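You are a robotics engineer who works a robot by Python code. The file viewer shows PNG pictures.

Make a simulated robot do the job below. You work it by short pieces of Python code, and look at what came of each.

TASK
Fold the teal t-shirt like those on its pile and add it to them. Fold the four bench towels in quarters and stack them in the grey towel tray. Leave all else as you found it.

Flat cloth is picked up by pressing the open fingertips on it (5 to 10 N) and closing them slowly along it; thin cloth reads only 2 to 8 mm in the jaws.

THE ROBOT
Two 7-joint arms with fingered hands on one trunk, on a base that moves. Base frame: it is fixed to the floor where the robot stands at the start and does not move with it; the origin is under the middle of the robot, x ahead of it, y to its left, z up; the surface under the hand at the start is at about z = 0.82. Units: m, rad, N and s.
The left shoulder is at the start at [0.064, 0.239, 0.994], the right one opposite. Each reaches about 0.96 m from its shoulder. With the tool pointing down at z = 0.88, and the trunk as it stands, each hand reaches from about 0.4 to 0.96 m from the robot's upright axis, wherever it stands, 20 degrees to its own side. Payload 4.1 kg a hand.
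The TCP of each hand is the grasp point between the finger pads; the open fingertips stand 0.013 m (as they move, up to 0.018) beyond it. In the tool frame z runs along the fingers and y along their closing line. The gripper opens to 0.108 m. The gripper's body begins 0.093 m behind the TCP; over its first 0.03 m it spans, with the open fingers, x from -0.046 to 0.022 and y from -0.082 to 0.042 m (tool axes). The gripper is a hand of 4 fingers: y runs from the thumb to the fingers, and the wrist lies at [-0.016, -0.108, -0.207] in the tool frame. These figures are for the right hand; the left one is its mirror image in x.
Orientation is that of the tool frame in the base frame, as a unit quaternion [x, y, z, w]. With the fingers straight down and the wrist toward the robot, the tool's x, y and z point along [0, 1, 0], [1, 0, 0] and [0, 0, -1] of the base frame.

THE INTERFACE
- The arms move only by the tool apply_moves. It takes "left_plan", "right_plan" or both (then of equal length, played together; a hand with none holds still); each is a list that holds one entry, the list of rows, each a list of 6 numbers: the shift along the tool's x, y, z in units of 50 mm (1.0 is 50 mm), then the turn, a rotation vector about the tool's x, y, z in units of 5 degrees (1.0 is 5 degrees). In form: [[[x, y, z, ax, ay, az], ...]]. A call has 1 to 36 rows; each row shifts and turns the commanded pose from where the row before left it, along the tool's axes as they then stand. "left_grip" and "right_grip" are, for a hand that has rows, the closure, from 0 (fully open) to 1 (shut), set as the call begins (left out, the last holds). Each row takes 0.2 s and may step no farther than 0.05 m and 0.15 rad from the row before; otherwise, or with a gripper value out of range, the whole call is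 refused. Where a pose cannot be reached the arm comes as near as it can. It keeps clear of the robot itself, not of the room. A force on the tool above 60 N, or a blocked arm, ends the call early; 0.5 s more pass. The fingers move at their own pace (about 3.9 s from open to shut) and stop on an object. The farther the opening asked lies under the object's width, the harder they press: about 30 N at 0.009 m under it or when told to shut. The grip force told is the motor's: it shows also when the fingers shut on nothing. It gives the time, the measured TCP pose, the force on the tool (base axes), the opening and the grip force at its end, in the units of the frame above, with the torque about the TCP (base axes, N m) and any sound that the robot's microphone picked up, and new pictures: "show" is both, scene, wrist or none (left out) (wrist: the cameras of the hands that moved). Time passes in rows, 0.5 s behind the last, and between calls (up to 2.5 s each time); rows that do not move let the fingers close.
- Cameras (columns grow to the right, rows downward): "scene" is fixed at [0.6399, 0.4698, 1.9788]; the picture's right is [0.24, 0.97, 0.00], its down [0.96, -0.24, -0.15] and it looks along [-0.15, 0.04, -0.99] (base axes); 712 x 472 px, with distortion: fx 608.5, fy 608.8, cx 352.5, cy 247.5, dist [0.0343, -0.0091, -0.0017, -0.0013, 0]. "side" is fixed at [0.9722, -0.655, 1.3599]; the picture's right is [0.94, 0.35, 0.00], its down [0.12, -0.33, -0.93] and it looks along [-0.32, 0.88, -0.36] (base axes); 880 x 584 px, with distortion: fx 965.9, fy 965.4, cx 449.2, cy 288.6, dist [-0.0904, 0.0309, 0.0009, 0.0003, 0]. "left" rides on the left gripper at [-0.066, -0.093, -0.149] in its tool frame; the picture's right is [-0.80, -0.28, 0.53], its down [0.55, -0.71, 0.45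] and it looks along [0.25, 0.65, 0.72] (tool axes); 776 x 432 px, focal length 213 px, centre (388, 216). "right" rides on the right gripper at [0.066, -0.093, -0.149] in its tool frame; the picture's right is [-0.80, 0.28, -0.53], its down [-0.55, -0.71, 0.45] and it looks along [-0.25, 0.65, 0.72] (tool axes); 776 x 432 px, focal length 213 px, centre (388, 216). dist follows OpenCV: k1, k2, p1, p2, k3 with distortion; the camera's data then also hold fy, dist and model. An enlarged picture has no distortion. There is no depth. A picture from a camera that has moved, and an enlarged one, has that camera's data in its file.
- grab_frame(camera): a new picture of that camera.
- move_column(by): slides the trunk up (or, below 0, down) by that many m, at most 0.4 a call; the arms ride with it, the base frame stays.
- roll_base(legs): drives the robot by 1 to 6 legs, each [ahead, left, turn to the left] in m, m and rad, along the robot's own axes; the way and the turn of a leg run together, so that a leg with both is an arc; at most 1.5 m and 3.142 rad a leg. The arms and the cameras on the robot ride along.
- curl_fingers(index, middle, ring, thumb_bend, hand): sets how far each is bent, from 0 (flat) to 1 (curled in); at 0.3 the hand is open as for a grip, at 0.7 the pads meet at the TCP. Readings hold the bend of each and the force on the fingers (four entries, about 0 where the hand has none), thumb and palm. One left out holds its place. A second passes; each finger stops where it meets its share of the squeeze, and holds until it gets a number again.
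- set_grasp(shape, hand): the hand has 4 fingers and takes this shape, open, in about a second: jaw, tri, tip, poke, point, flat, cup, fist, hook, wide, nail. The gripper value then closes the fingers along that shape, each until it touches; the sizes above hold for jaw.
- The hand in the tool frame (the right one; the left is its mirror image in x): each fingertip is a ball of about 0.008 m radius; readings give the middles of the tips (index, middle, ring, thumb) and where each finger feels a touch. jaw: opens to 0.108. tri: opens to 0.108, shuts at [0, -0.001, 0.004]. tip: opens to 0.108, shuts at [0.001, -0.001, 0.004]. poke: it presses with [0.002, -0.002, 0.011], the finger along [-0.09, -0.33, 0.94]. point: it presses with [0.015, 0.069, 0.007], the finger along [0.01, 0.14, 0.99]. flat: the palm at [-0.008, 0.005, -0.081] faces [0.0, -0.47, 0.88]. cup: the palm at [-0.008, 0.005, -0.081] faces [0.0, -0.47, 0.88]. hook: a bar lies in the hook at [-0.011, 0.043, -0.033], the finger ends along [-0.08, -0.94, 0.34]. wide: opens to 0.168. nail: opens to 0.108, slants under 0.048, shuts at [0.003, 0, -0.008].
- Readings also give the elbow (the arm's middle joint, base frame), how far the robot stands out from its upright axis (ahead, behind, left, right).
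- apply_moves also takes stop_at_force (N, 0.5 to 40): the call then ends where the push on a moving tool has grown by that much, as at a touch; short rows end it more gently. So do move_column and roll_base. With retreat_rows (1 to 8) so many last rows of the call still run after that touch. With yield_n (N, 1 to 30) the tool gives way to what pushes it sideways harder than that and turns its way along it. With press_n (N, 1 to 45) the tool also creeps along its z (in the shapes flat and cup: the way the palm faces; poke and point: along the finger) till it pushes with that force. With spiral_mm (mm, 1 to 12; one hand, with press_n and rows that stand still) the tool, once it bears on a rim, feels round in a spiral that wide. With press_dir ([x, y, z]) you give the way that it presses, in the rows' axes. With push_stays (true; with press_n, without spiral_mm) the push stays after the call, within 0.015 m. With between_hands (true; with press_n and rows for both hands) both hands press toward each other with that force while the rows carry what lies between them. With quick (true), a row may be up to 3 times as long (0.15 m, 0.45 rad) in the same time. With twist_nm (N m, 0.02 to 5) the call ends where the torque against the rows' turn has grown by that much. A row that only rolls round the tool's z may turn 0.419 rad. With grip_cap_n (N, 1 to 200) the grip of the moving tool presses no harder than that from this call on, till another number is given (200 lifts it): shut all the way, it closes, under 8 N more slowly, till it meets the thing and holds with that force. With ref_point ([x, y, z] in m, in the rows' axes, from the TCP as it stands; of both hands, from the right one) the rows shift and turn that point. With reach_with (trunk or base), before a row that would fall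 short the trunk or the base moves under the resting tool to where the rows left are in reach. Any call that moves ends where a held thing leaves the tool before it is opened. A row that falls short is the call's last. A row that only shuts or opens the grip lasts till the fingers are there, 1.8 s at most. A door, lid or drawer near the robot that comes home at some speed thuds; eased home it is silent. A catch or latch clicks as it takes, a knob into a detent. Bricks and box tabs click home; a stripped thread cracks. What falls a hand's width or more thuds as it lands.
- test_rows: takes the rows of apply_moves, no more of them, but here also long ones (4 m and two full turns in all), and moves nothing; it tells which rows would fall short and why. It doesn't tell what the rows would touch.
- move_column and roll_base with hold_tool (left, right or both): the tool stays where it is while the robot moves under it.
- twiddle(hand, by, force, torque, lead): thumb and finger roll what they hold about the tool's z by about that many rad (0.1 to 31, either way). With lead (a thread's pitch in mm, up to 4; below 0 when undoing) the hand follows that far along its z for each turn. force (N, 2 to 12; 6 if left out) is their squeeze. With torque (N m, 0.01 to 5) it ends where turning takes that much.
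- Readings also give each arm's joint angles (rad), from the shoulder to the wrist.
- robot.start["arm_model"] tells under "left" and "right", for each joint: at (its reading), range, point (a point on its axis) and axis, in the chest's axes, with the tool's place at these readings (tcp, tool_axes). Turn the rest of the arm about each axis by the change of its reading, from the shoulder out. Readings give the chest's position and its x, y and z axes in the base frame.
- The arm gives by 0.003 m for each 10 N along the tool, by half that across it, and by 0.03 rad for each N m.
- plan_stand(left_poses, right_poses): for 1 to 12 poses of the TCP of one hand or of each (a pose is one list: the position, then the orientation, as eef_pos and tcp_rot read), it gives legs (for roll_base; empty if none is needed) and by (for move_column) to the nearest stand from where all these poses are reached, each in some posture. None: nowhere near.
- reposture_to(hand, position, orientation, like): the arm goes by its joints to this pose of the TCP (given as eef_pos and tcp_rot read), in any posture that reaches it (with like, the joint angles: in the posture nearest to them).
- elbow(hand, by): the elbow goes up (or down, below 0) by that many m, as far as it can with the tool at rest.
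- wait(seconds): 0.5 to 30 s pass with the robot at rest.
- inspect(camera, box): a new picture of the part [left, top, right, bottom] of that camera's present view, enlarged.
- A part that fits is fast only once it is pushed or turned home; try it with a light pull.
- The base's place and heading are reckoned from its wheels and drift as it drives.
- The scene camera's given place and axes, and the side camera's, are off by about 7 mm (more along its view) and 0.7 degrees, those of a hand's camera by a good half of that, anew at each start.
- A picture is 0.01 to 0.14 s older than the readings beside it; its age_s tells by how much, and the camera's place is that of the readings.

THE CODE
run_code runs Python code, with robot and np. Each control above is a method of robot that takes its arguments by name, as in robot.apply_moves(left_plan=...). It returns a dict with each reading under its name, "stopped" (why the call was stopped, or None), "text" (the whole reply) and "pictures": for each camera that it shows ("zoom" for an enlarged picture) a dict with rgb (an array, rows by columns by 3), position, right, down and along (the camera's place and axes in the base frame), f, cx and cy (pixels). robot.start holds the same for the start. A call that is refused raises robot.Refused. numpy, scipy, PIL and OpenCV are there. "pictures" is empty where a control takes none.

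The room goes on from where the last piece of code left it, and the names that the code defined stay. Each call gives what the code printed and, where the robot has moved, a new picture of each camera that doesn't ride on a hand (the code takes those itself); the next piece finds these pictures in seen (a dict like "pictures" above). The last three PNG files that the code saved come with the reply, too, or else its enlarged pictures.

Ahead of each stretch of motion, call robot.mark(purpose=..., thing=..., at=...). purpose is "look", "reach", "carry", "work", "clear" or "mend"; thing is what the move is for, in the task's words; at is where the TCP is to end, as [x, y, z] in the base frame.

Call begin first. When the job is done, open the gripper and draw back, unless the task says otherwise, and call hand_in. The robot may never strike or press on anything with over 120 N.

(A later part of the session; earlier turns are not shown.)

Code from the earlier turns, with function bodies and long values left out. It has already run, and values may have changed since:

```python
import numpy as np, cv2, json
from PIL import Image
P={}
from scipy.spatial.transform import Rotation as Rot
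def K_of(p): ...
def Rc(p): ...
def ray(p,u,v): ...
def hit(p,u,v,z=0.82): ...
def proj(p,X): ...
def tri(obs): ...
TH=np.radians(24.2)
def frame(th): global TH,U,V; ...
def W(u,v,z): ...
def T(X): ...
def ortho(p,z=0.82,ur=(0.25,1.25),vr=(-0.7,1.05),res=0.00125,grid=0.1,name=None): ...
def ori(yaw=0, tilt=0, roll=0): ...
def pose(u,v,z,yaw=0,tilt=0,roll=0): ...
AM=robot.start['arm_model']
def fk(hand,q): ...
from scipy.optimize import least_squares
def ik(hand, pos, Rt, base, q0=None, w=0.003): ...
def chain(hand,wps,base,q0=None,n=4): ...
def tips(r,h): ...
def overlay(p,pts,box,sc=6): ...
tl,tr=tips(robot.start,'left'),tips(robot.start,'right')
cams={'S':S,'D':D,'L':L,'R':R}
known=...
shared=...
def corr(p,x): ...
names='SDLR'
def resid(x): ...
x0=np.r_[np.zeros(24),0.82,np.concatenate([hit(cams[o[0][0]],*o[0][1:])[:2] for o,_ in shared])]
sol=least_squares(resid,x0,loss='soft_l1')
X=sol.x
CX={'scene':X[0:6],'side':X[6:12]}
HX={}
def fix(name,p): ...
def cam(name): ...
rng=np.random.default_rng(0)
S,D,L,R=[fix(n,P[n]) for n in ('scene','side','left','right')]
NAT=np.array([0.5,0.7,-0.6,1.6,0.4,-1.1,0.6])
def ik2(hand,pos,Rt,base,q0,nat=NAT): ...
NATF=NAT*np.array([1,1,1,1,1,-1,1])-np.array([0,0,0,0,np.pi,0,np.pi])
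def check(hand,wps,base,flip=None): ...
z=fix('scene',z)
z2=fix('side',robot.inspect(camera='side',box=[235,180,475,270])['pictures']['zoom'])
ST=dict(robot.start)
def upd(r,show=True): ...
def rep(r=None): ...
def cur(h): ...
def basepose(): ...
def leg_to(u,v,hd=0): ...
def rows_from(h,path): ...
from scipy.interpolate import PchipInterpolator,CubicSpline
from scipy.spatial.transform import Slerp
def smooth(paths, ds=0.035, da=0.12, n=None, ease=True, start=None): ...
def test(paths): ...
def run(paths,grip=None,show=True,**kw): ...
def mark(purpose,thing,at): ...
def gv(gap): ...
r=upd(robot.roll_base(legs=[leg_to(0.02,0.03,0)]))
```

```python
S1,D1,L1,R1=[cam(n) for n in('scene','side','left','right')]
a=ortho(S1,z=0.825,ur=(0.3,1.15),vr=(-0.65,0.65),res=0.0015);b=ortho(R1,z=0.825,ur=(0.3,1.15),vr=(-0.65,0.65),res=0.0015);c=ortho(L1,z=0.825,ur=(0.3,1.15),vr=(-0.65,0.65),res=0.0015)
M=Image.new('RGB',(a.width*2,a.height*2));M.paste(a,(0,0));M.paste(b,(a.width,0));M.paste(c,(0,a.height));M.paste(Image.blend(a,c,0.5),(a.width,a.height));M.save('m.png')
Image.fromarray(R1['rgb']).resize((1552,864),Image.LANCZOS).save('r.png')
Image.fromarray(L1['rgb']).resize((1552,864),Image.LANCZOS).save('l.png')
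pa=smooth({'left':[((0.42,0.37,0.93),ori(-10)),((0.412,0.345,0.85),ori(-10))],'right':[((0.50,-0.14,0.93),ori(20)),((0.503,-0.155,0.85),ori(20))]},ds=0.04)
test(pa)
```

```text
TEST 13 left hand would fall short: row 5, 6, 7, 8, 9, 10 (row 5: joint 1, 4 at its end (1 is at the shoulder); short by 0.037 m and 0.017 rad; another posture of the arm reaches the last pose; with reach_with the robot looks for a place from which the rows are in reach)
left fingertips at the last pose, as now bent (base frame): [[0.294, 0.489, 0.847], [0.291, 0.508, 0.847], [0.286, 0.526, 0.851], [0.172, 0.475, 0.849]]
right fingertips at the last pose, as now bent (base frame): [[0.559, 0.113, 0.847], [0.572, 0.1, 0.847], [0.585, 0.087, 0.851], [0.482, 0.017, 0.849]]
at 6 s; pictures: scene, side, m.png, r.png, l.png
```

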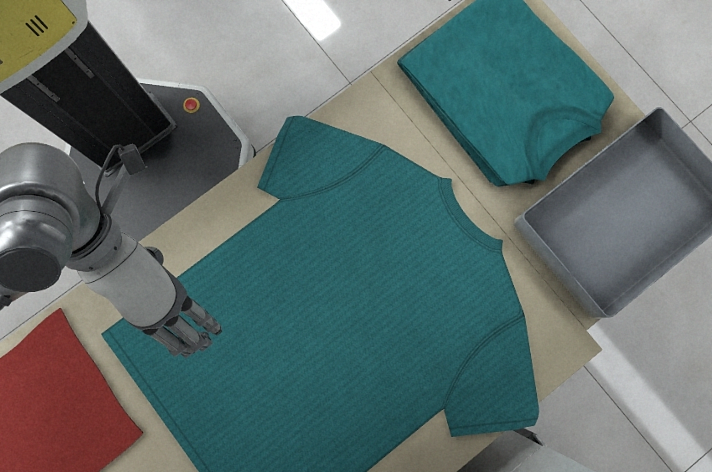

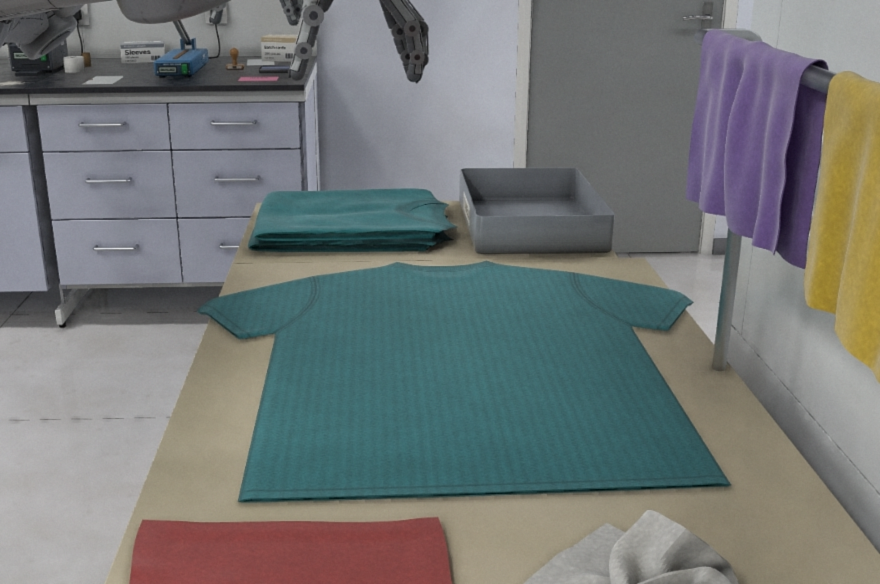

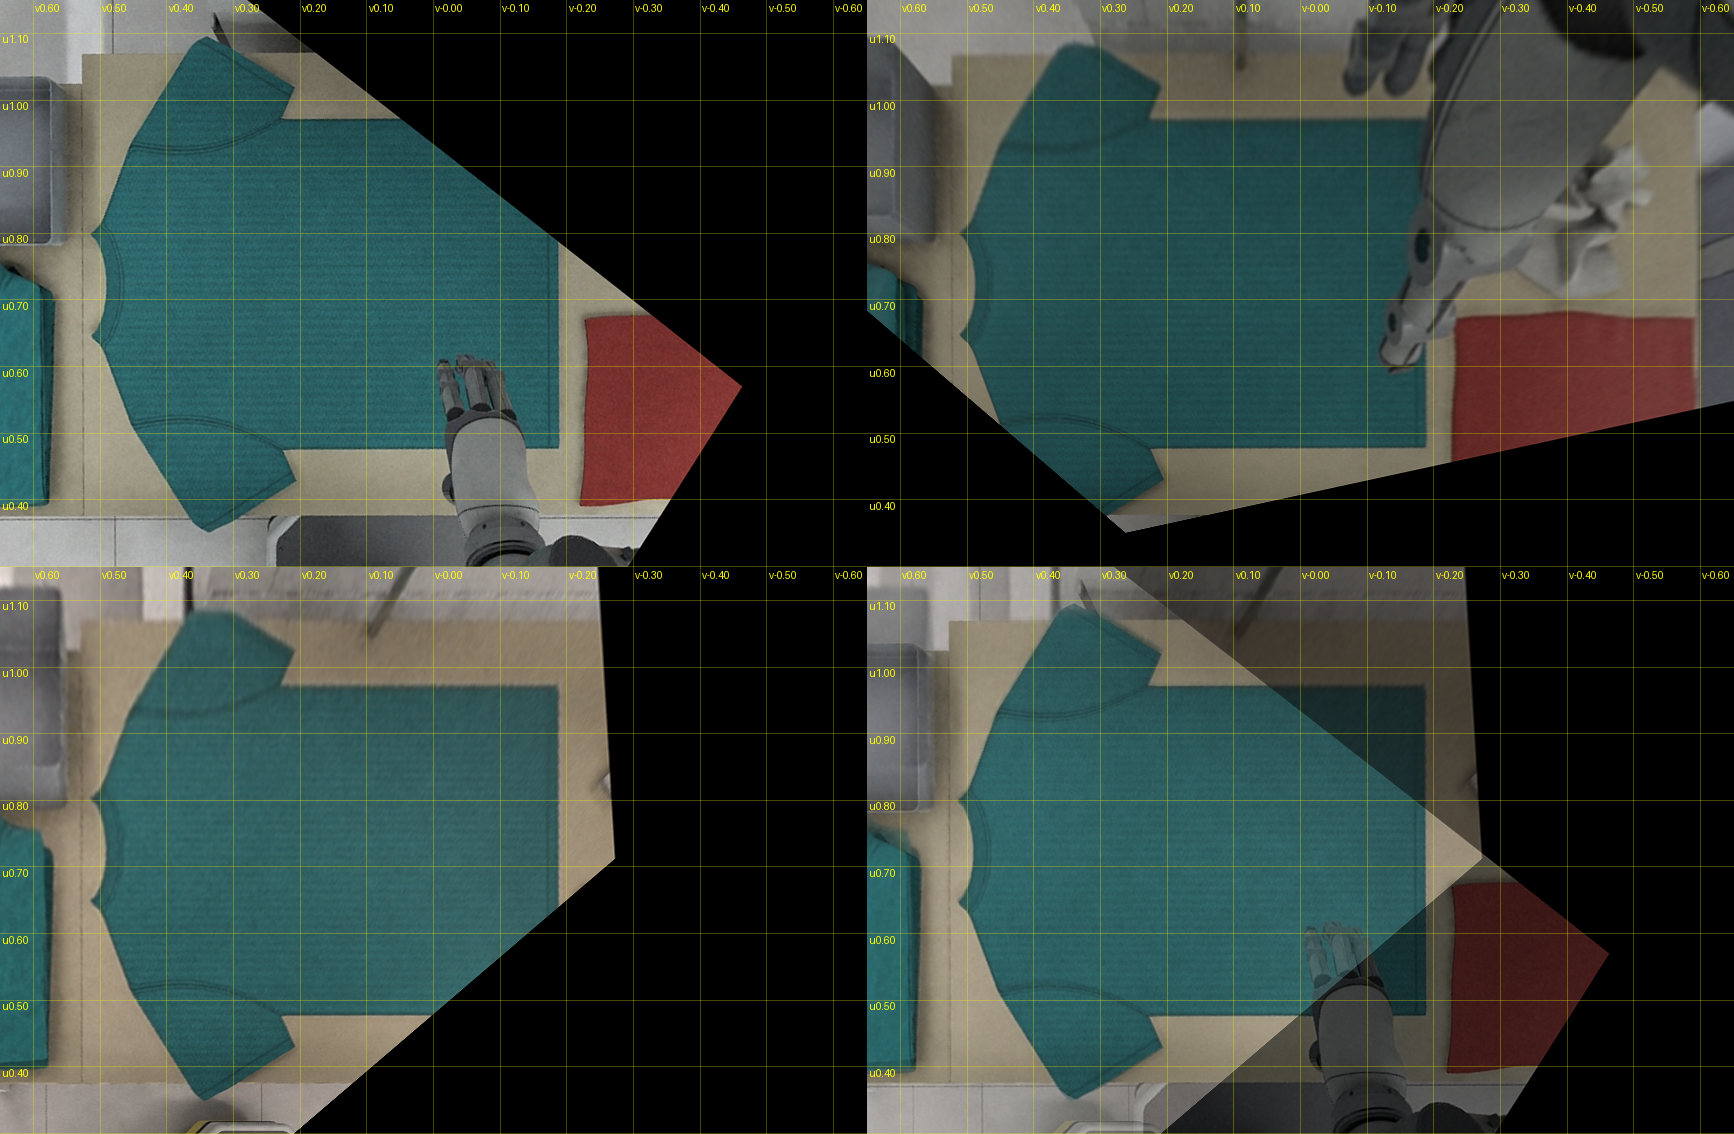

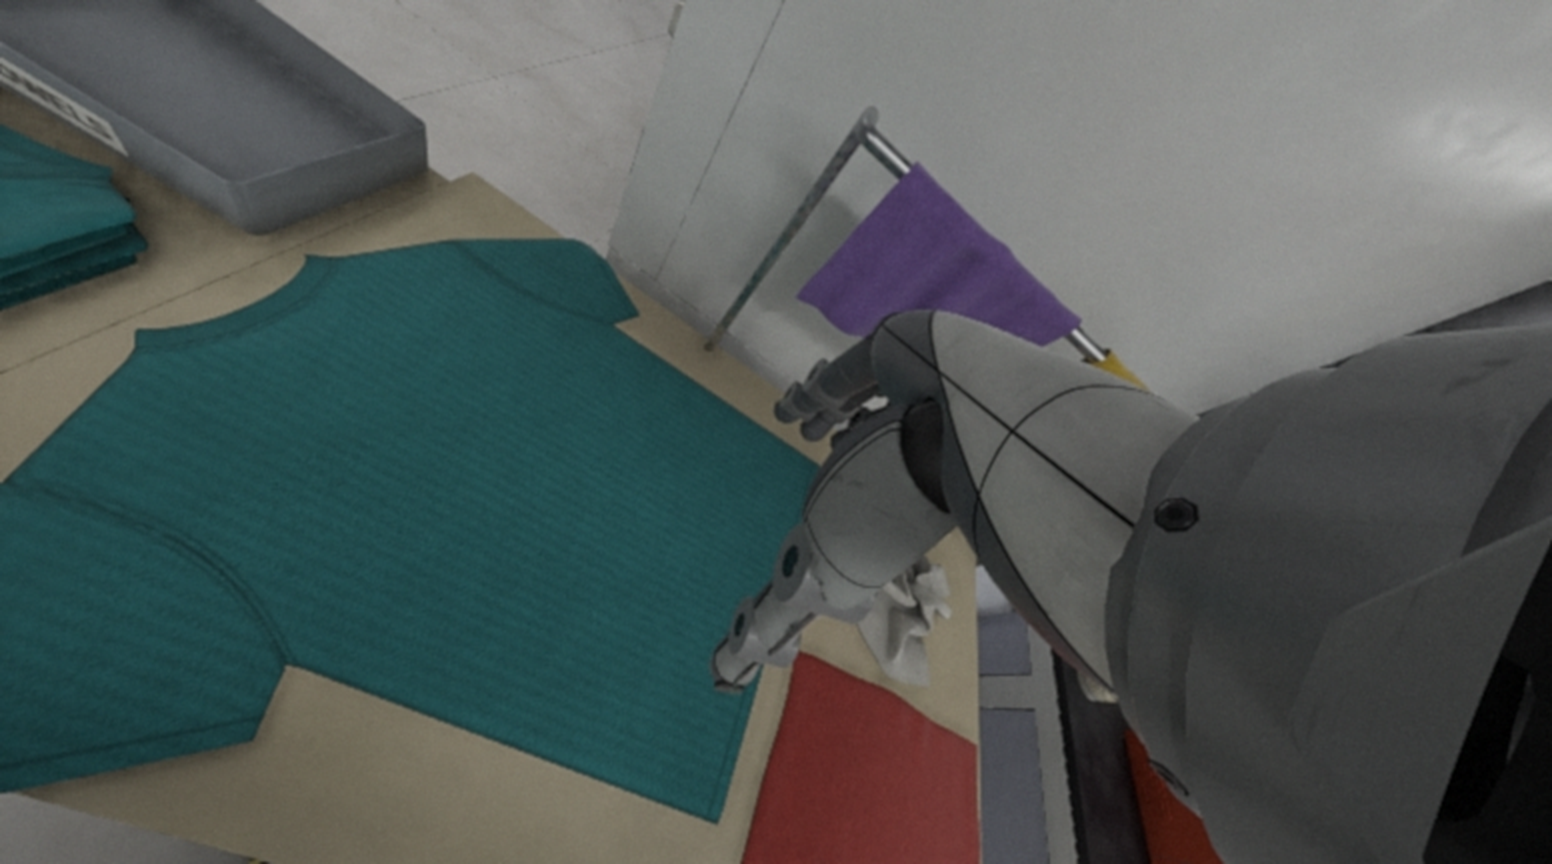

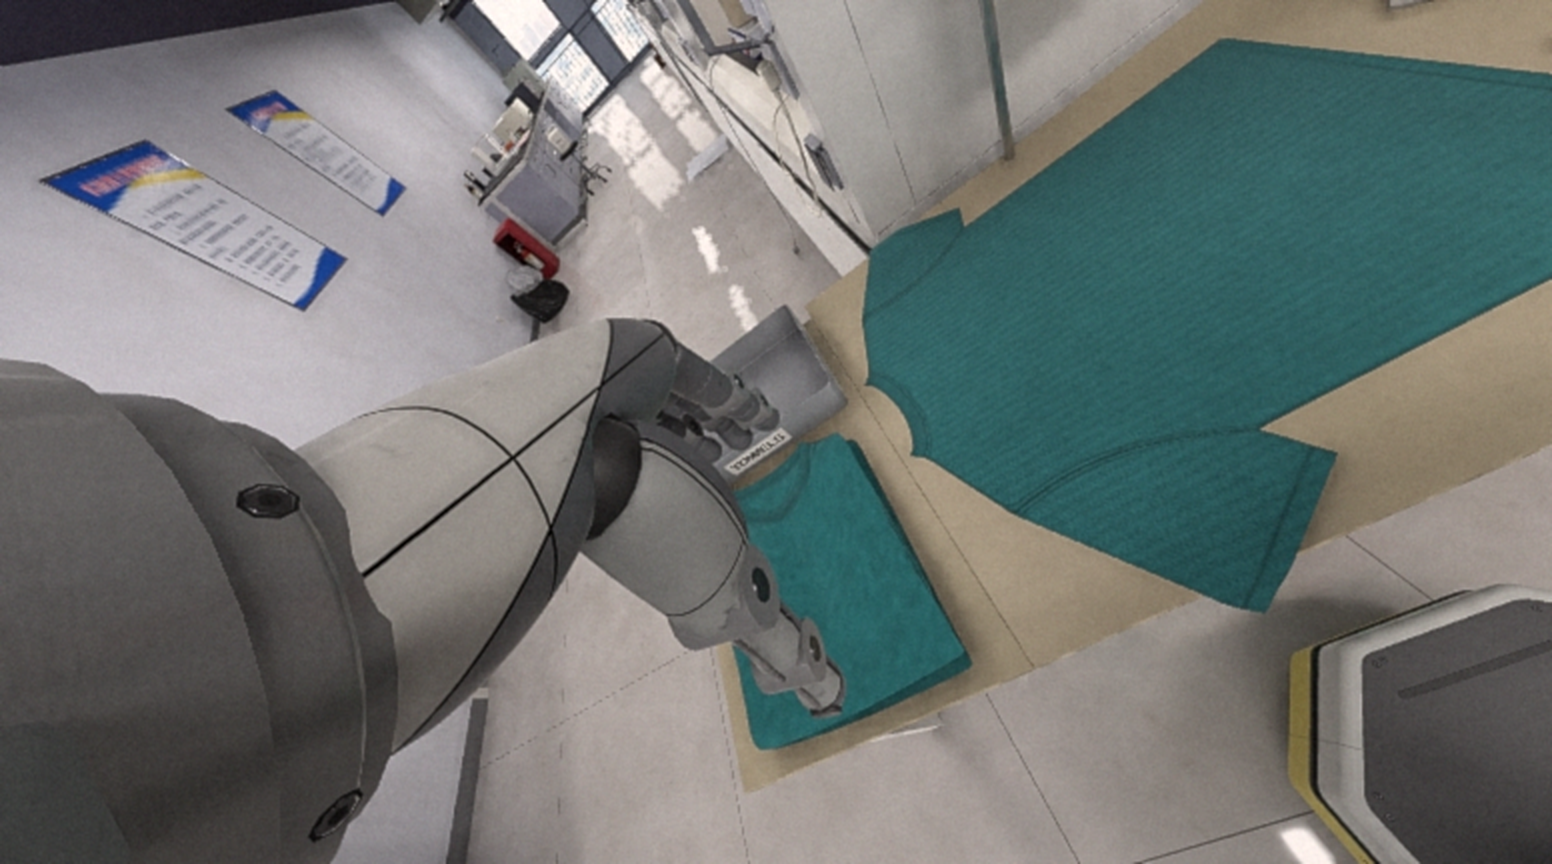

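```python
def Rv(deg): return Rot.from_rotvec(V*np.radians(deg))   # + : top of hand leans toward +u
def Ru(deg): return Rot.from_rotvec(U*np.radians(deg))   # + : top of hand leans toward -v
print(Rv(30).apply([0,0,1])@U,Ru(30).apply([0,0,1])@V)
pa=smooth({'left':[((0.47,0.53,1.02),ori(-15)),((0.43,0.40,0.91),ori(-10)),((0.412,0.345,0.85),ori(-10)),((0.57,0.345,0.96),Rv(15)*ori(-10)),((0.73,0.345,0.86),Rv(35)*ori(-10))],
 'right':[((0.54,-0.08,1.02),ori(10)),((0.505,-0.15,0.91),ori(20)),((0.503,-0.155,0.85),ori(20)),((0.57,-0.155,0.89),Rv(15)*ori(20)),((0.65,-0.155,0.86),Rv(35)*ori(20))]},ds=0.04)
test(pa)
```

```text
0.5 -0.5
TEST 25 every row is in reach
left fingertips at the last pose, as now bent (base frame): [[0.573, 0.614, 0.825], [0.568, 0.633, 0.822], [0.565, 0.651, 0.824], [0.471, 0.609, 0.893]]
right fingertips at the last pose, as now bent (base frame): [[0.681, 0.168, 0.827], [0.694, 0.154, 0.823], [0.708, 0.142, 0.823], [0.624, 0.08, 0.891]]
at 6 s; pictures: scene, side
```

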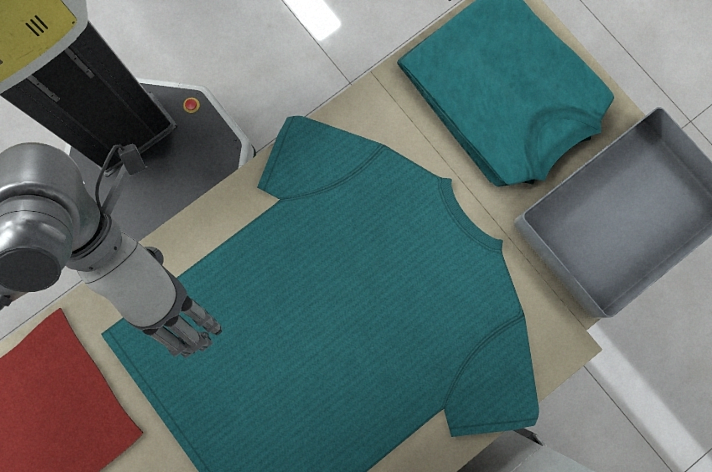

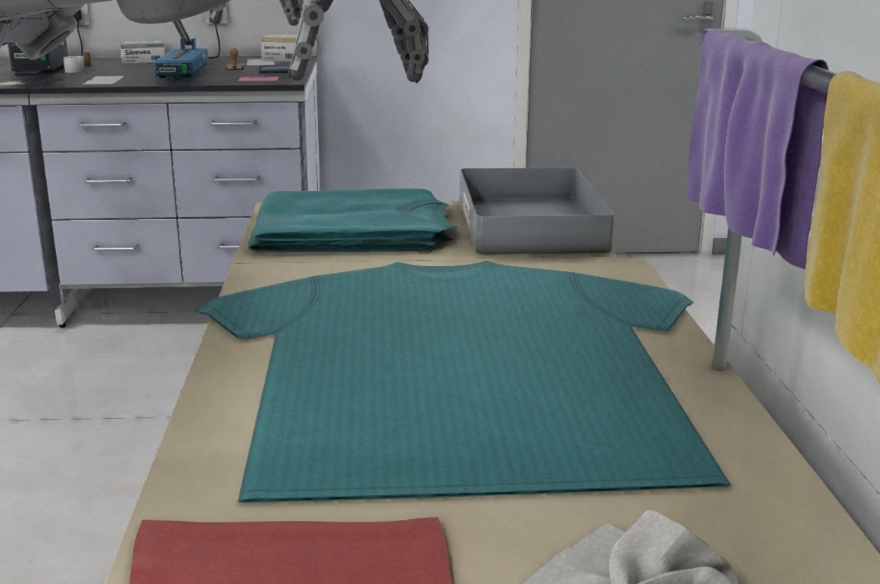

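```python
mark('reach','teal t-shirt',(0.411,0.345,0.847))
pa=smooth({'left':[((0.47,0.53,1.02),ori(-15)),((0.425,0.385,0.90),ori(-10)),((0.411,0.345,0.847),ori(-10))],
 'right':[((0.54,-0.08,1.02),ori(10)),((0.508,-0.16,0.90),ori(20)),((0.505,-0.167,0.847),ori(20))]},ds=0.04)
r=run(pa,grip={'left':gv(0.032),'right':gv(0.032)})
for h in('left','right'): print(ST[h+'_fingertips'],[np.round(T(x),4) for x in tips(ST,h)])
def hands(name='h.png',sc=1.6,box=(200,100,576,432)):
    ims=[Image.fromarray(cam(h)['rgb']) for h in('left','right')]
    M=Image.new('RGB',(776*2,432))
    for i,I in enumerate(ims):M.paste(I,(776*i,0))
    M.save(name)
def handzoom(name='hz.png',hs=('left','right')):
    ims=[]
    for h in hs:
        box=[290,150,590,400] if h=='left' else [186,150,486,400]
        ims.append(Image.fromarray(robot.inspect(camera=h,box=box)['pictures']['zoom']['rgb']))
    M=Image.new('RGB',(sum(i.width for i in ims),max(i.height for i in ims)));x=0
    for I in ims:M.paste(I,(x,0));x+=I.width
    M.save(name)
hands();handzoom()
```

```text
t 9.7 stopped None
  l [0.4102 0.3453 0.8474] F [-0.1  1.2  2.1] gap 0.032 gf 0.0 ff [0.1, 0.0, 0.1, 0.1, 0.0, 0.0] q [-0.3  0.8 -0.3  2.5  0.3 -1.2  0.6]
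  r [ 0.5031 -0.1677  0.8488] F [1.4 0.  0.4] gap 0.0317 gf 0.1 ff [0.1, 0.1, 0.0, 0.0, 0.1, 0.0] q [ 0.8  1.2 -1.2  2.2 -2.6  1.  -2. ]
[[-0.0093, 0.0226, 0.0041], [0.0097, 0.0242, 0.0042], [0.0267, 0.0243, 0.0], [0.0005, -0.0247, 0.0038]] [array([0.4308, 0.3322, 0.8433]), array([0.4357, 0.3506, 0.8432]), array([0.4388, 0.3673, 0.8475]), array([0.386 , 0.3501, 0.8436])]
[[0.0081, 0.0227, 0.003], [-0.0095, 0.0239, 0.0043], [-0.0269, 0.0232, 0.0007], [-0.0024, -0.0238, 0.0028]] [array([ 0.5216, -0.1523,  0.8458]), array([ 0.5288, -0.1684,  0.8445]), array([ 0.5341, -0.185 ,  0.8482]), array([ 0.4815, -0.1781,  0.846 ])]
at 10 s; pictures: scene, side, h.png, hz.png
```

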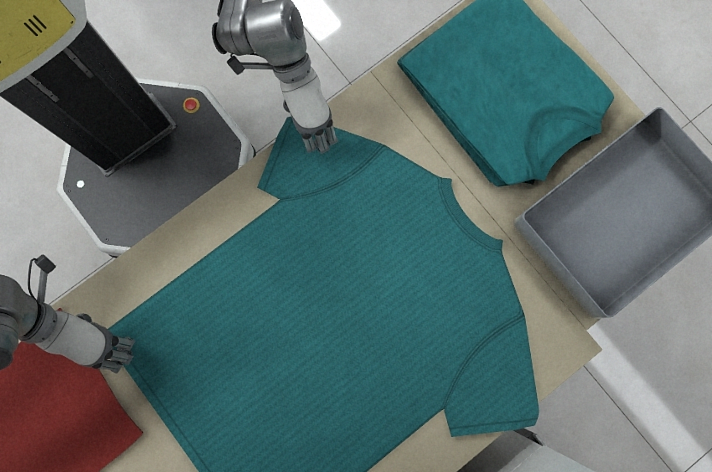

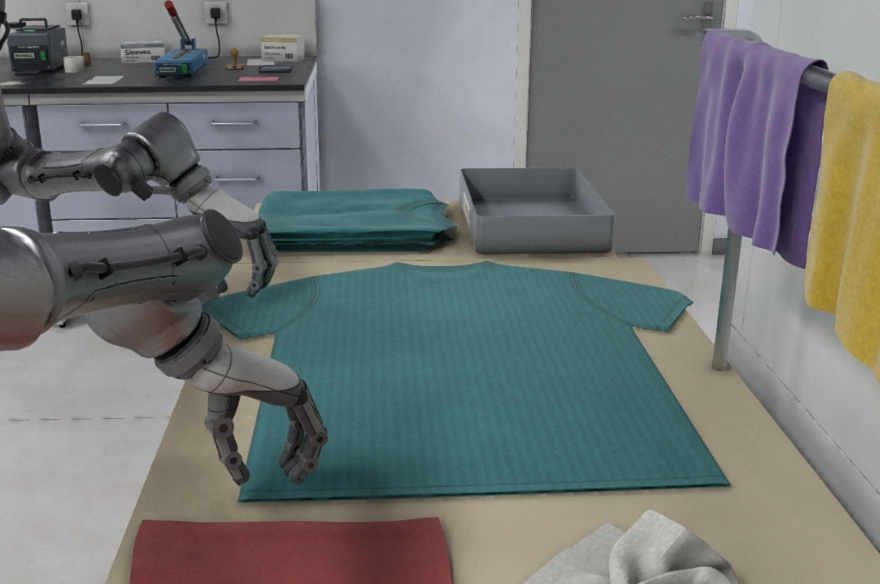

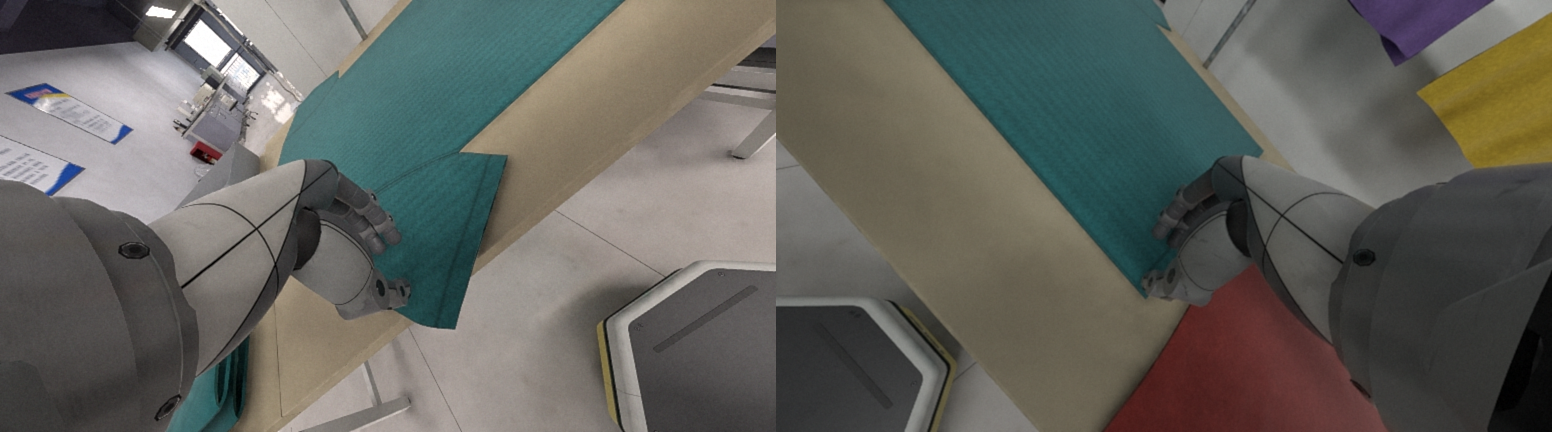

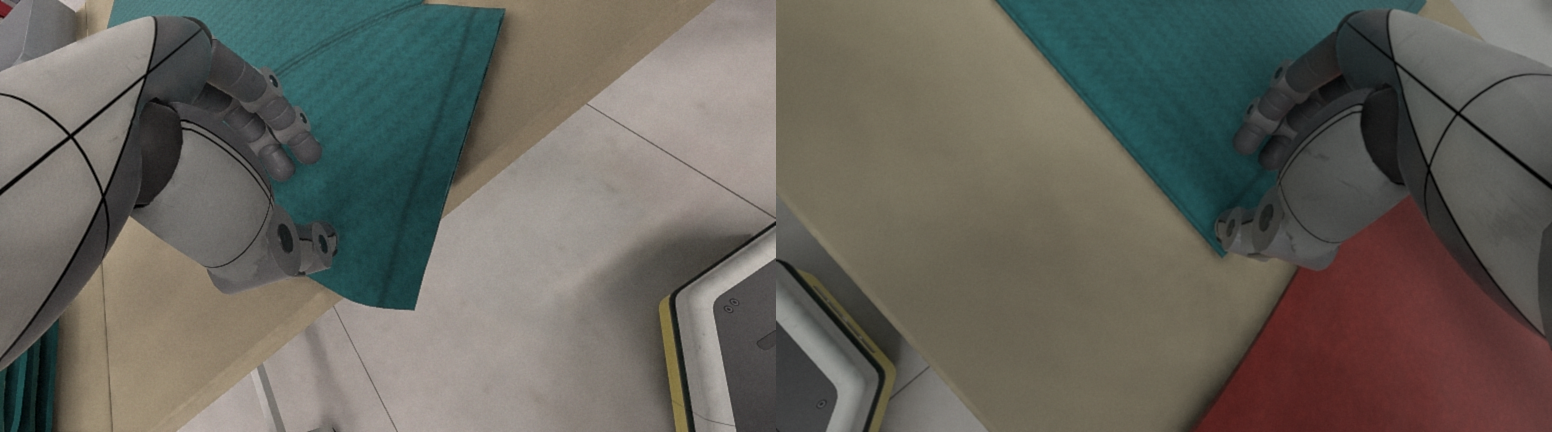

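```python
def press(hs,f=7,dz=0.008,n=6,**kw):
    k={}
    for h in hs:
        d=dz[h] if isinstance(dz,dict) else dz
        k[h+'_plan']=[[[0,0,d/2/0.05,0,0,0]]*2+[[0]*6]*(n-2)]
    return upd(robot.apply_moves(press_n=f,**k,**kw))
def close(hs,f=7,shift=0.0,n=9,m=6,**kw):
    k={}
    for h in hs:
        s=shift[h] if isinstance(shift,dict) else shift
        k[h+'_plan']=[[[0,s/m/0.05,0,0,0,0]]*m+[[0]*6]*(n-m)];k[h+'_grip']=1.0
    return upd(robot.apply_moves(press_n=f,**k,**kw))
B=('left','right')
mark('work','teal t-shirt',(0.42,0.345,0.836))
r=press(B,7,0.008);print(r['text'][:300])
r=close(B,7,0.012)
hands();handzoom()
robot.inspect(camera='side',box=[170,380,400,530])
```

```text
t 11.1 stopped None
  l [0.4095 0.3457 0.8385] F [0.1 0.1 3. ] gap 0.032 gf 0.1 ff [0.0, 0.0, 0.0, 0.0, 0.1, 0.0] q [-0.3  0.8 -0.3  2.4  0.3 -1.2  0.5]
  r [ 0.5037 -0.1674  0.8346] F [ 0.9 -0.5  3.5] gap 0.0317 gf 0.0 ff [0.0, 0.0, 0.1, 0.0, 0.0, 0.0] q [ 0.8  1.1 -1.3  2.1 -2.6  1.  -2. ]
clock: 11.1
left_eef_pos: [0.2318, 0.4832, 0.8385]
left_tcp_rot: [0.615, 0.789, 0.001, -0.001]
left_contact_force: [0.1, 0.1, 3.0]
left_mean force: [0.36, 0.43, 3.4]
left_wrist_torque: [-0.12, 0.51, -0.13]
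left_finger_gap: 0.032
left_grip_force: 0.1
left_shape: jaw
left_bend: [0.58, 0.58, 0.58, 0.58
t 13.4 stopped None
  l [0.4215 0.3441 0.8348] F [ 2.2 -0.7  3.9] gap 0.0 gf 29.9 ff [0.1, 0.0, 0.0, 0.0, 0.1, 0.1] q [-0.3  0.8 -0.3  2.4  0.3 -1.2  0.5]
  r [ 0.5145 -0.1628  0.8352] F [-1.2 -0.2  6.9] gap 0.0 gf 30.0 ff [0.1, 0.0, 0.0, 0.1, 0.1, 0.0] q [ 0.8  1.1 -1.3  2.1 -2.6  0.9 -2. ]
at 14 s; pictures: scene, side, h.png, hz.png
```

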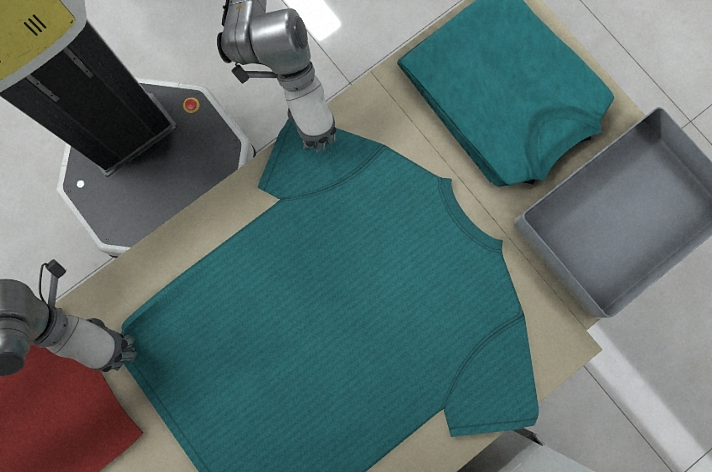

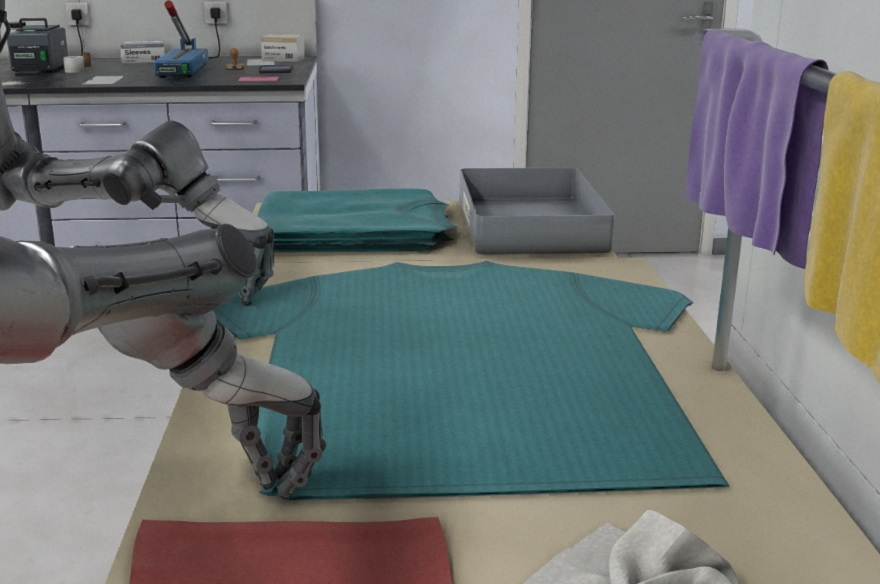

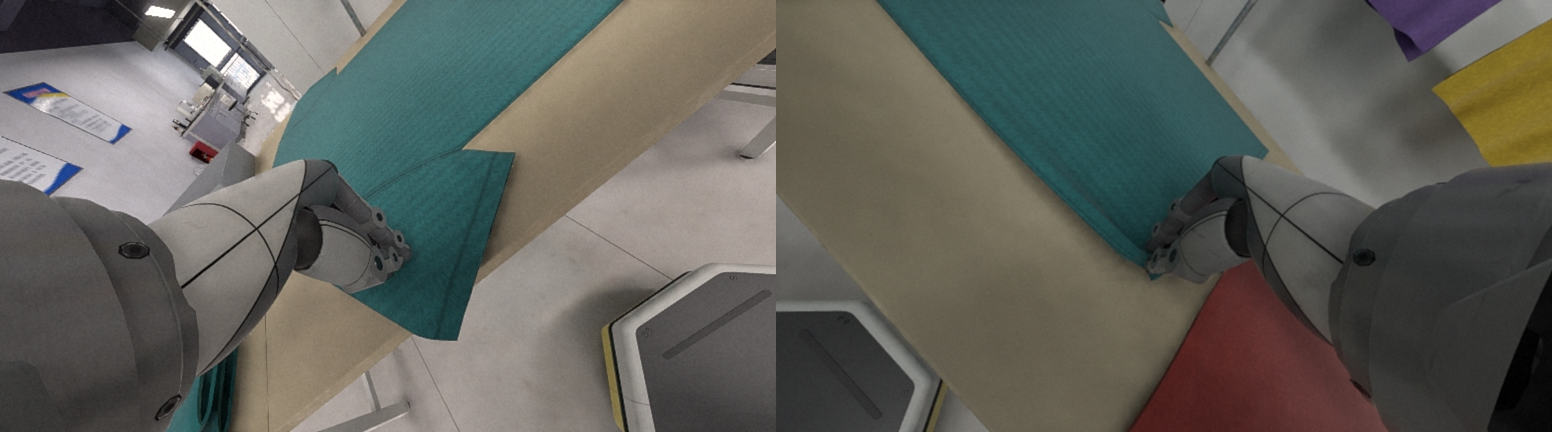

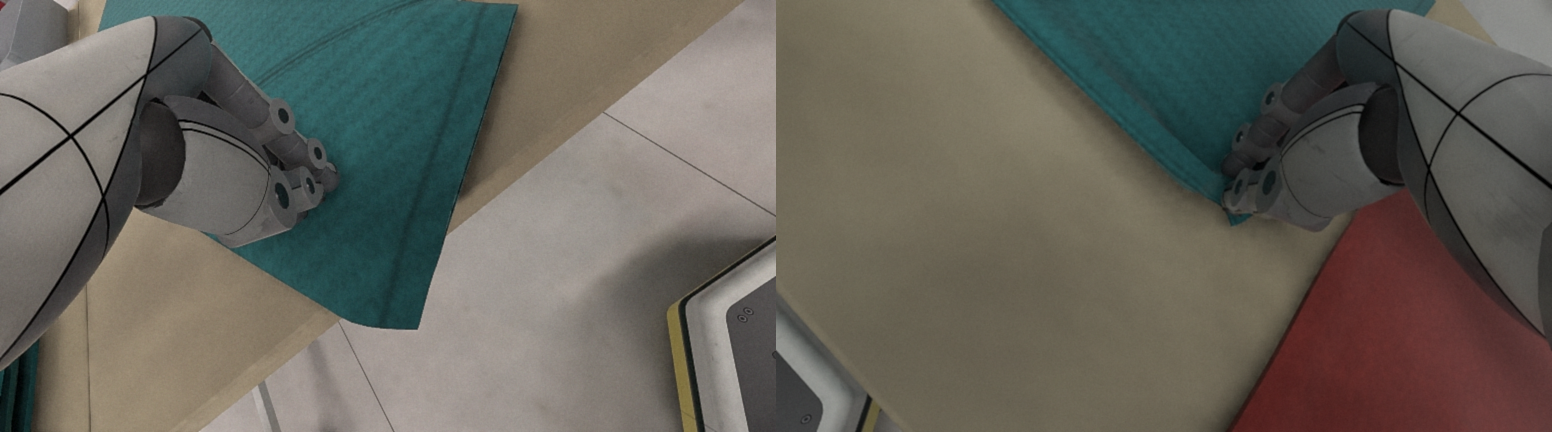

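```python
print(r['text'])
for h in B: print([np.round(T(x),4) for x in tips(ST,h)])
robot.inspect(camera='side',box=[220,420,370,520])
robot.inspect(camera='right',box=[330,200,430,300])
robot.inspect(camera='left',box=[350,200,450,300])
```

```text
clock: 13.4
left_eef_pos: [0.2434, 0.4866, 0.8348]
left_tcp_rot: [0.615, 0.789, 0.001, 0.0]
left_contact_force: [2.3, 0.3, 3.9]
left_mean force: [1.59, -0.24, 2.93]
left_wrist_torque: [-0.05, 0.72, 0.1]
left_finger_gap: 0.0
left_grip_force: 29.9
left_shape: jaw
left_bend: [0.68, 0.74, 0.72, 0.73]
left_finger forces: [0.1, 0.0, 0.0, 0.0, 0.1, 0.1]
left_fingertips: [[-0.0111, 0.0034, 0.0044], [0.0099, -0.0039, 0.001], [0.0274, -0.0007, -0.0005], [-0.0036, 0.0009, 0.0008]]
left_joint angles: [-0.29, 0.766, -0.347, 2.416, 0.26, -1.196, 0.541]
left_elbow: [-0.202, 0.483, 0.986]
right_eef_pos: [0.536, 0.0624, 0.8352]
right_tcp_rot: [0.389, 0.921, 0.0, 0.002]
right_contact_force: [-1.0, -0.7, 6.9]
right_mean force: [-0.88, -0.25, 6.98]
right_wrist_torque: [-0.01, -0.43, -0.19]
right_finger_gap: 0.0
right_grip_force: 30.0
right_shape: jaw
right_bend: [0.7, 0.69, 0.71, 0.7]
right_finger forces: [0.1, 0.0, 0.0, 0.1, 0.1, 0.0]
right_fingertips: [[0.0086, 0.0063, 0.0047], [-0.0078, 0.0075, 0.0047], [-0.0269, 0.0016, 0.0013], [0.0018, -0.0086, 0.0043]]
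right_joint angles: [0.836, 1.115, -1.251, 2.105, -2.587, 0.949, -2.049]
right_elbow: [0.505, -0.332, 1.17]
left joints allow a turn about the tool's z of: [5.061, -1.745]
right joints allow a turn about the tool's z of: [6.283, -0.524]
trunk travel left (down, up): [-0.769, 0.171]
robot x, y, heading: [0.0077, 0.0338, 0.425]
stands out: [0.55, 0.29, 0.58, 0.61]
chest position: [0.009, 0.035, 1.2622]
chest axes: [[0.9124, 0.4094, -0.0017], [-0.4094, 0.9124, -0.0002], [0.0014, 0.0009, 1.0]]
[array([0.4229, 0.3325, 0.8304]), array([0.4194, 0.3545, 0.8338]), array([0.4256, 0.3712, 0.8353]), array([0.4217, 0.3404, 0.834 ])]
[array([ 0.5175, -0.1526,  0.8305]), array([ 0.5242, -0.1676,  0.8305]), array([ 0.5252, -0.1875,  0.834 ]), array([ 0.5058, -0.1641,  0.8309])]
at 14 s; pictures: 049_zoom.png, 050_zoom.png, 051_zoom.png
```

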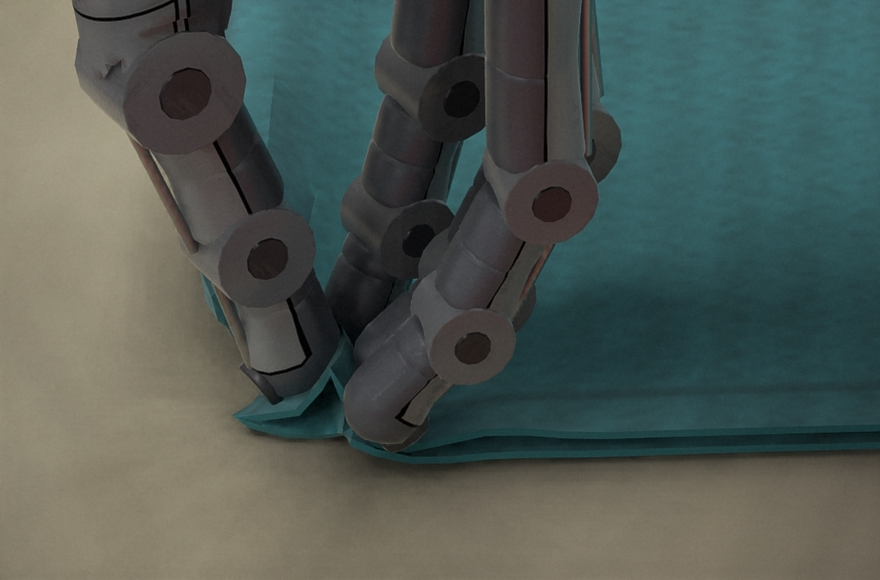

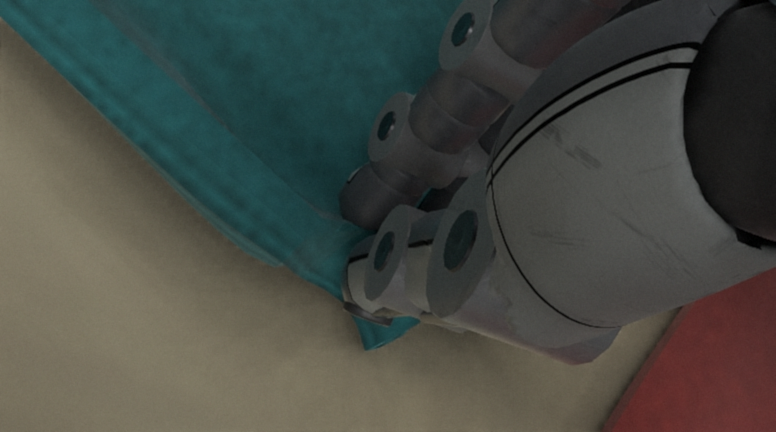

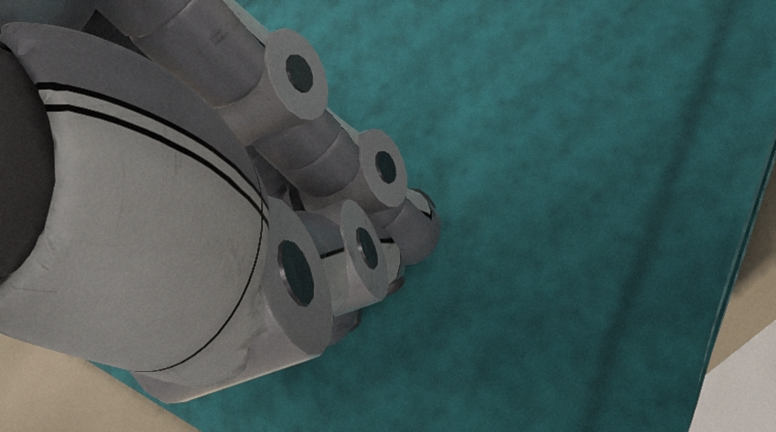

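```python
def held():
    for h in B:
        t=np.array(ST[h+'_fingertips']);print(' ',h,'tip sep y: idx %.4f mid %.4f'%(t[0,1]-t[3,1],t[1,1]-t[3,1]),'low tip z %.4f'%(tips(ST,h)[:,2].min()-0.008))
mark('mend','teal t-shirt',(0.42,0.345,0.834))
run(smooth({'left':[((0.416,0.345,0.841),ori(-10)),((0.412,0.345,0.840),ori(-10))]},n=6),grip={'left':gv(0.034)})
r=press(('left',),8,0.007,n=8);print(r['left_mean force']);held()
```

```text
t 15.2 stopped None
  l [0.4116 0.3447 0.8397] F [ 0.3 -0.3  2.7] gap 0.0317 gf 0.0 ff [0.1, 0.0, 0.1, 0.0, 0.1, 0.1] q [-0.3  0.8 -0.3  2.4  0.3 -1.2  0.5]
  r [ 0.5146 -0.1628  0.8353] F [-1.4 -0.4  6.9] gap 0.0 gf 30.3 ff [0.0, 0.0, 0.0, 0.0, 0.0, 0.0] q [ 0.8  1.1 -1.3  2.1 -2.6  0.9 -2. ]
t 17.3 stopped None
  l [0.4123 0.3449 0.8349] F [ 0.4 -0.8  7.7] gap 0.0338 gf 0.1 ff [0.1, 0.0, 0.0, 0.0, 0.1, 0.1] q [-0.3  0.8 -0.3  2.4  0.2 -1.2  0.5]
  r [ 0.5145 -0.1629  0.8353] F [-1.2 -0.1  6.7] gap 0.0 gf 30.1 ff [0.0, 0.0, 0.1, 0.0, 0.0, 0.0] q [ 0.8  1.1 -1.3  2.1 -2.6  0.9 -2. ]
[0.53, -0.8, 7.96]
  left tip sep y: idx 0.0492 mid 0.0508 low tip z 0.8226
  right tip sep y: idx 0.0149 mid 0.0161 low tip z 0.8226
at 17 s; pictures: scene, side
```

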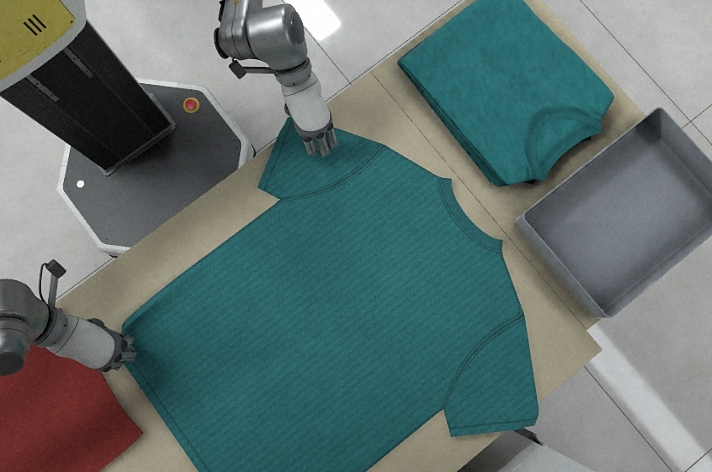

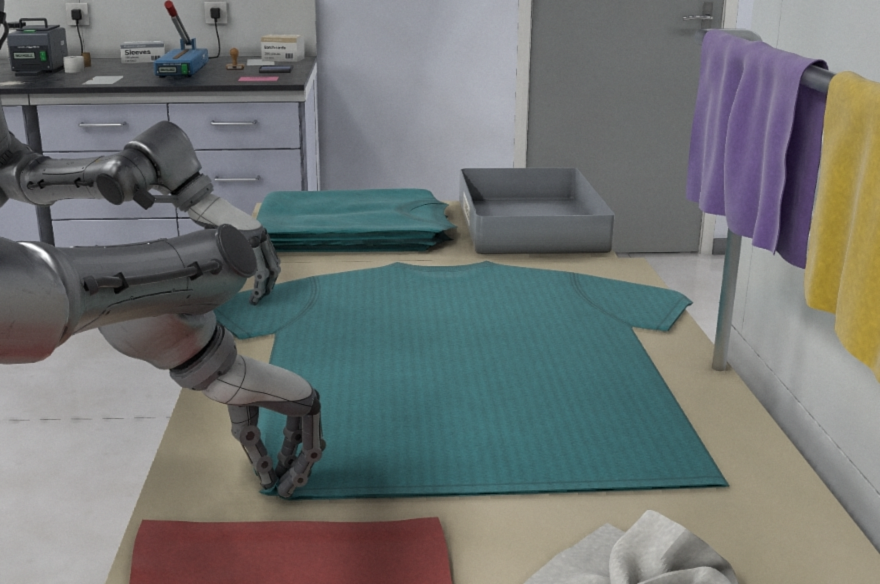

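```python
r=close(('left',),8,0.012);held()
robot.inspect(camera='left',box=[320,170,520,350])
```

```text
t 19.6 stopped None
  l [0.4237 0.3423 0.8352] F [-0.4  0.3  6.2] gap 0.0 gf 29.9 ff [0.0, 0.0, 0.0, 0.0, 0.0, 0.0] q [-0.3  0.8 -0.4  2.4  0.3 -1.2  0.5]
  r [ 0.5145 -0.1629  0.8353] F [-1.2 -0.3  6.6] gap 0.0 gf 29.8 ff [0.1, 0.1, 0.0, 0.0, 0.0, 0.0] q [ 0.8  1.1 -1.3  2.1 -2.6  0.9 -2. ]
  left tip sep y: idx 0.0105 mid 0.0072 low tip z 0.8225
  right tip sep y: idx 0.0149 mid 0.0161 low tip z 0.8226
at 20 s; pictures: scene, side, 056_zoom.png
```

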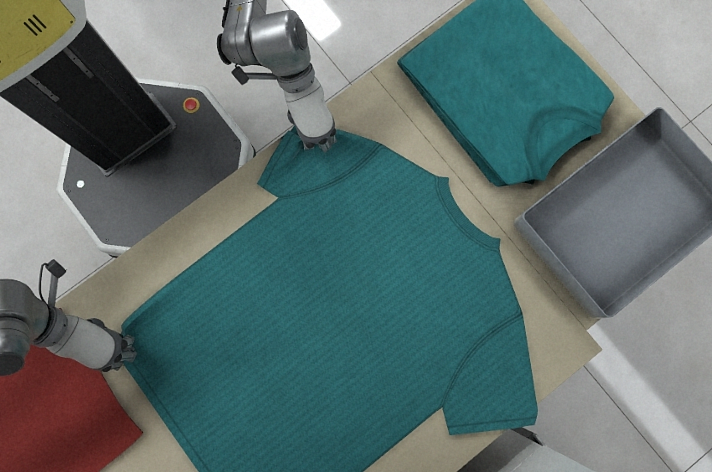

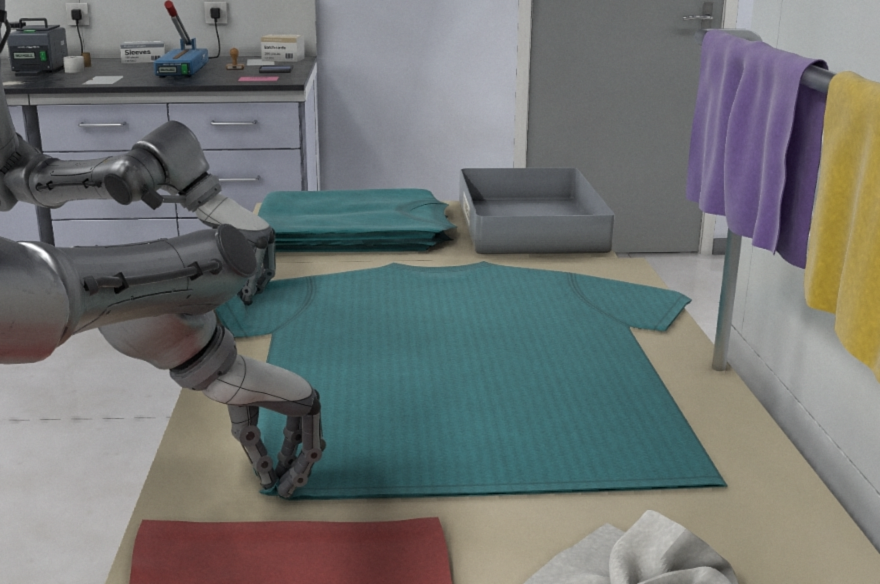

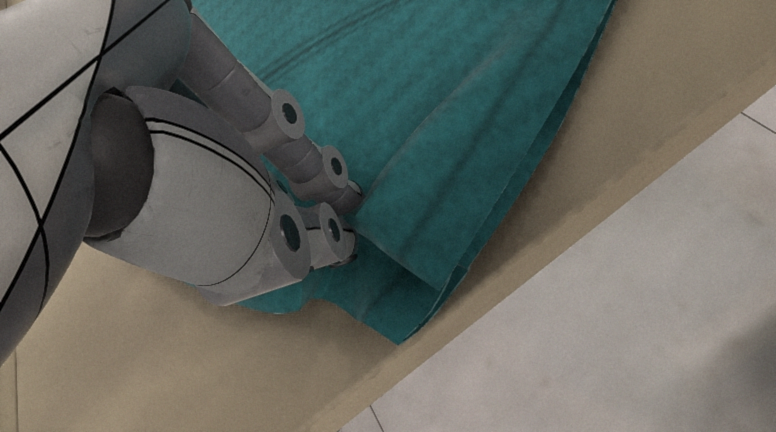

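```python
def arc(h,end,height,axis,ang,N=20,s1=1.0,start=None,endrot=None):
    p0,R0=start or cur(h);end=np.array(end,float);out=[]
    for s in np.linspace(0,s1,N+1)[1:]:
        th=np.pi*s;w=(1-np.cos(th))/2
        w=0.75*w+0.25*s
        p=p0+(end-p0)*w+np.array([0,0,height*np.sin(th)])
        Q=axis(ang*s)*R0 if endrot is None else Slerp([0,1],Rot.concatenate([R0,endrot]))(min(s,1))
        out.append((p,Q))
    return out
mark('work','teal t-shirt',(0.728,0.342,0.85))
pf={'left':arc('left',(0.728,0.342,0.85),0.112,Rv,35,20),'right':arc('right',(0.646,-0.165,0.847),0.045,Rv,35,20)}
r=run({h:p[:17] for h,p in pf.items()});held();hands()
```

```text
t 23.5 stopped None
  l [0.7054 0.3424 0.8973] F [-1.3  1.2  1.5] gap 0.0 gf 30.1 ff [0.1, 0.0, 0.1, 0.0, 0.1, 0.0] q [ 0.8  0.7 -0.5  1.4  1.  -1.6  0.4]
  r [ 0.6363 -0.165   0.8635] F [1.4 0.9 1.5] gap 0.0 gf 30.2 ff [0.1, 0.0, 0.0, 0.0, 0.0, 0.0] q [ 1.1  0.9 -1.3  1.3 -1.6  1.1 -2.9]
  left tip sep y: idx 0.0105 mid 0.0085 low tip z 0.8846
  right tip sep y: idx 0.0127 mid 0.0056 low tip z 0.8495
at 24 s; pictures: scene, side, h.png
```

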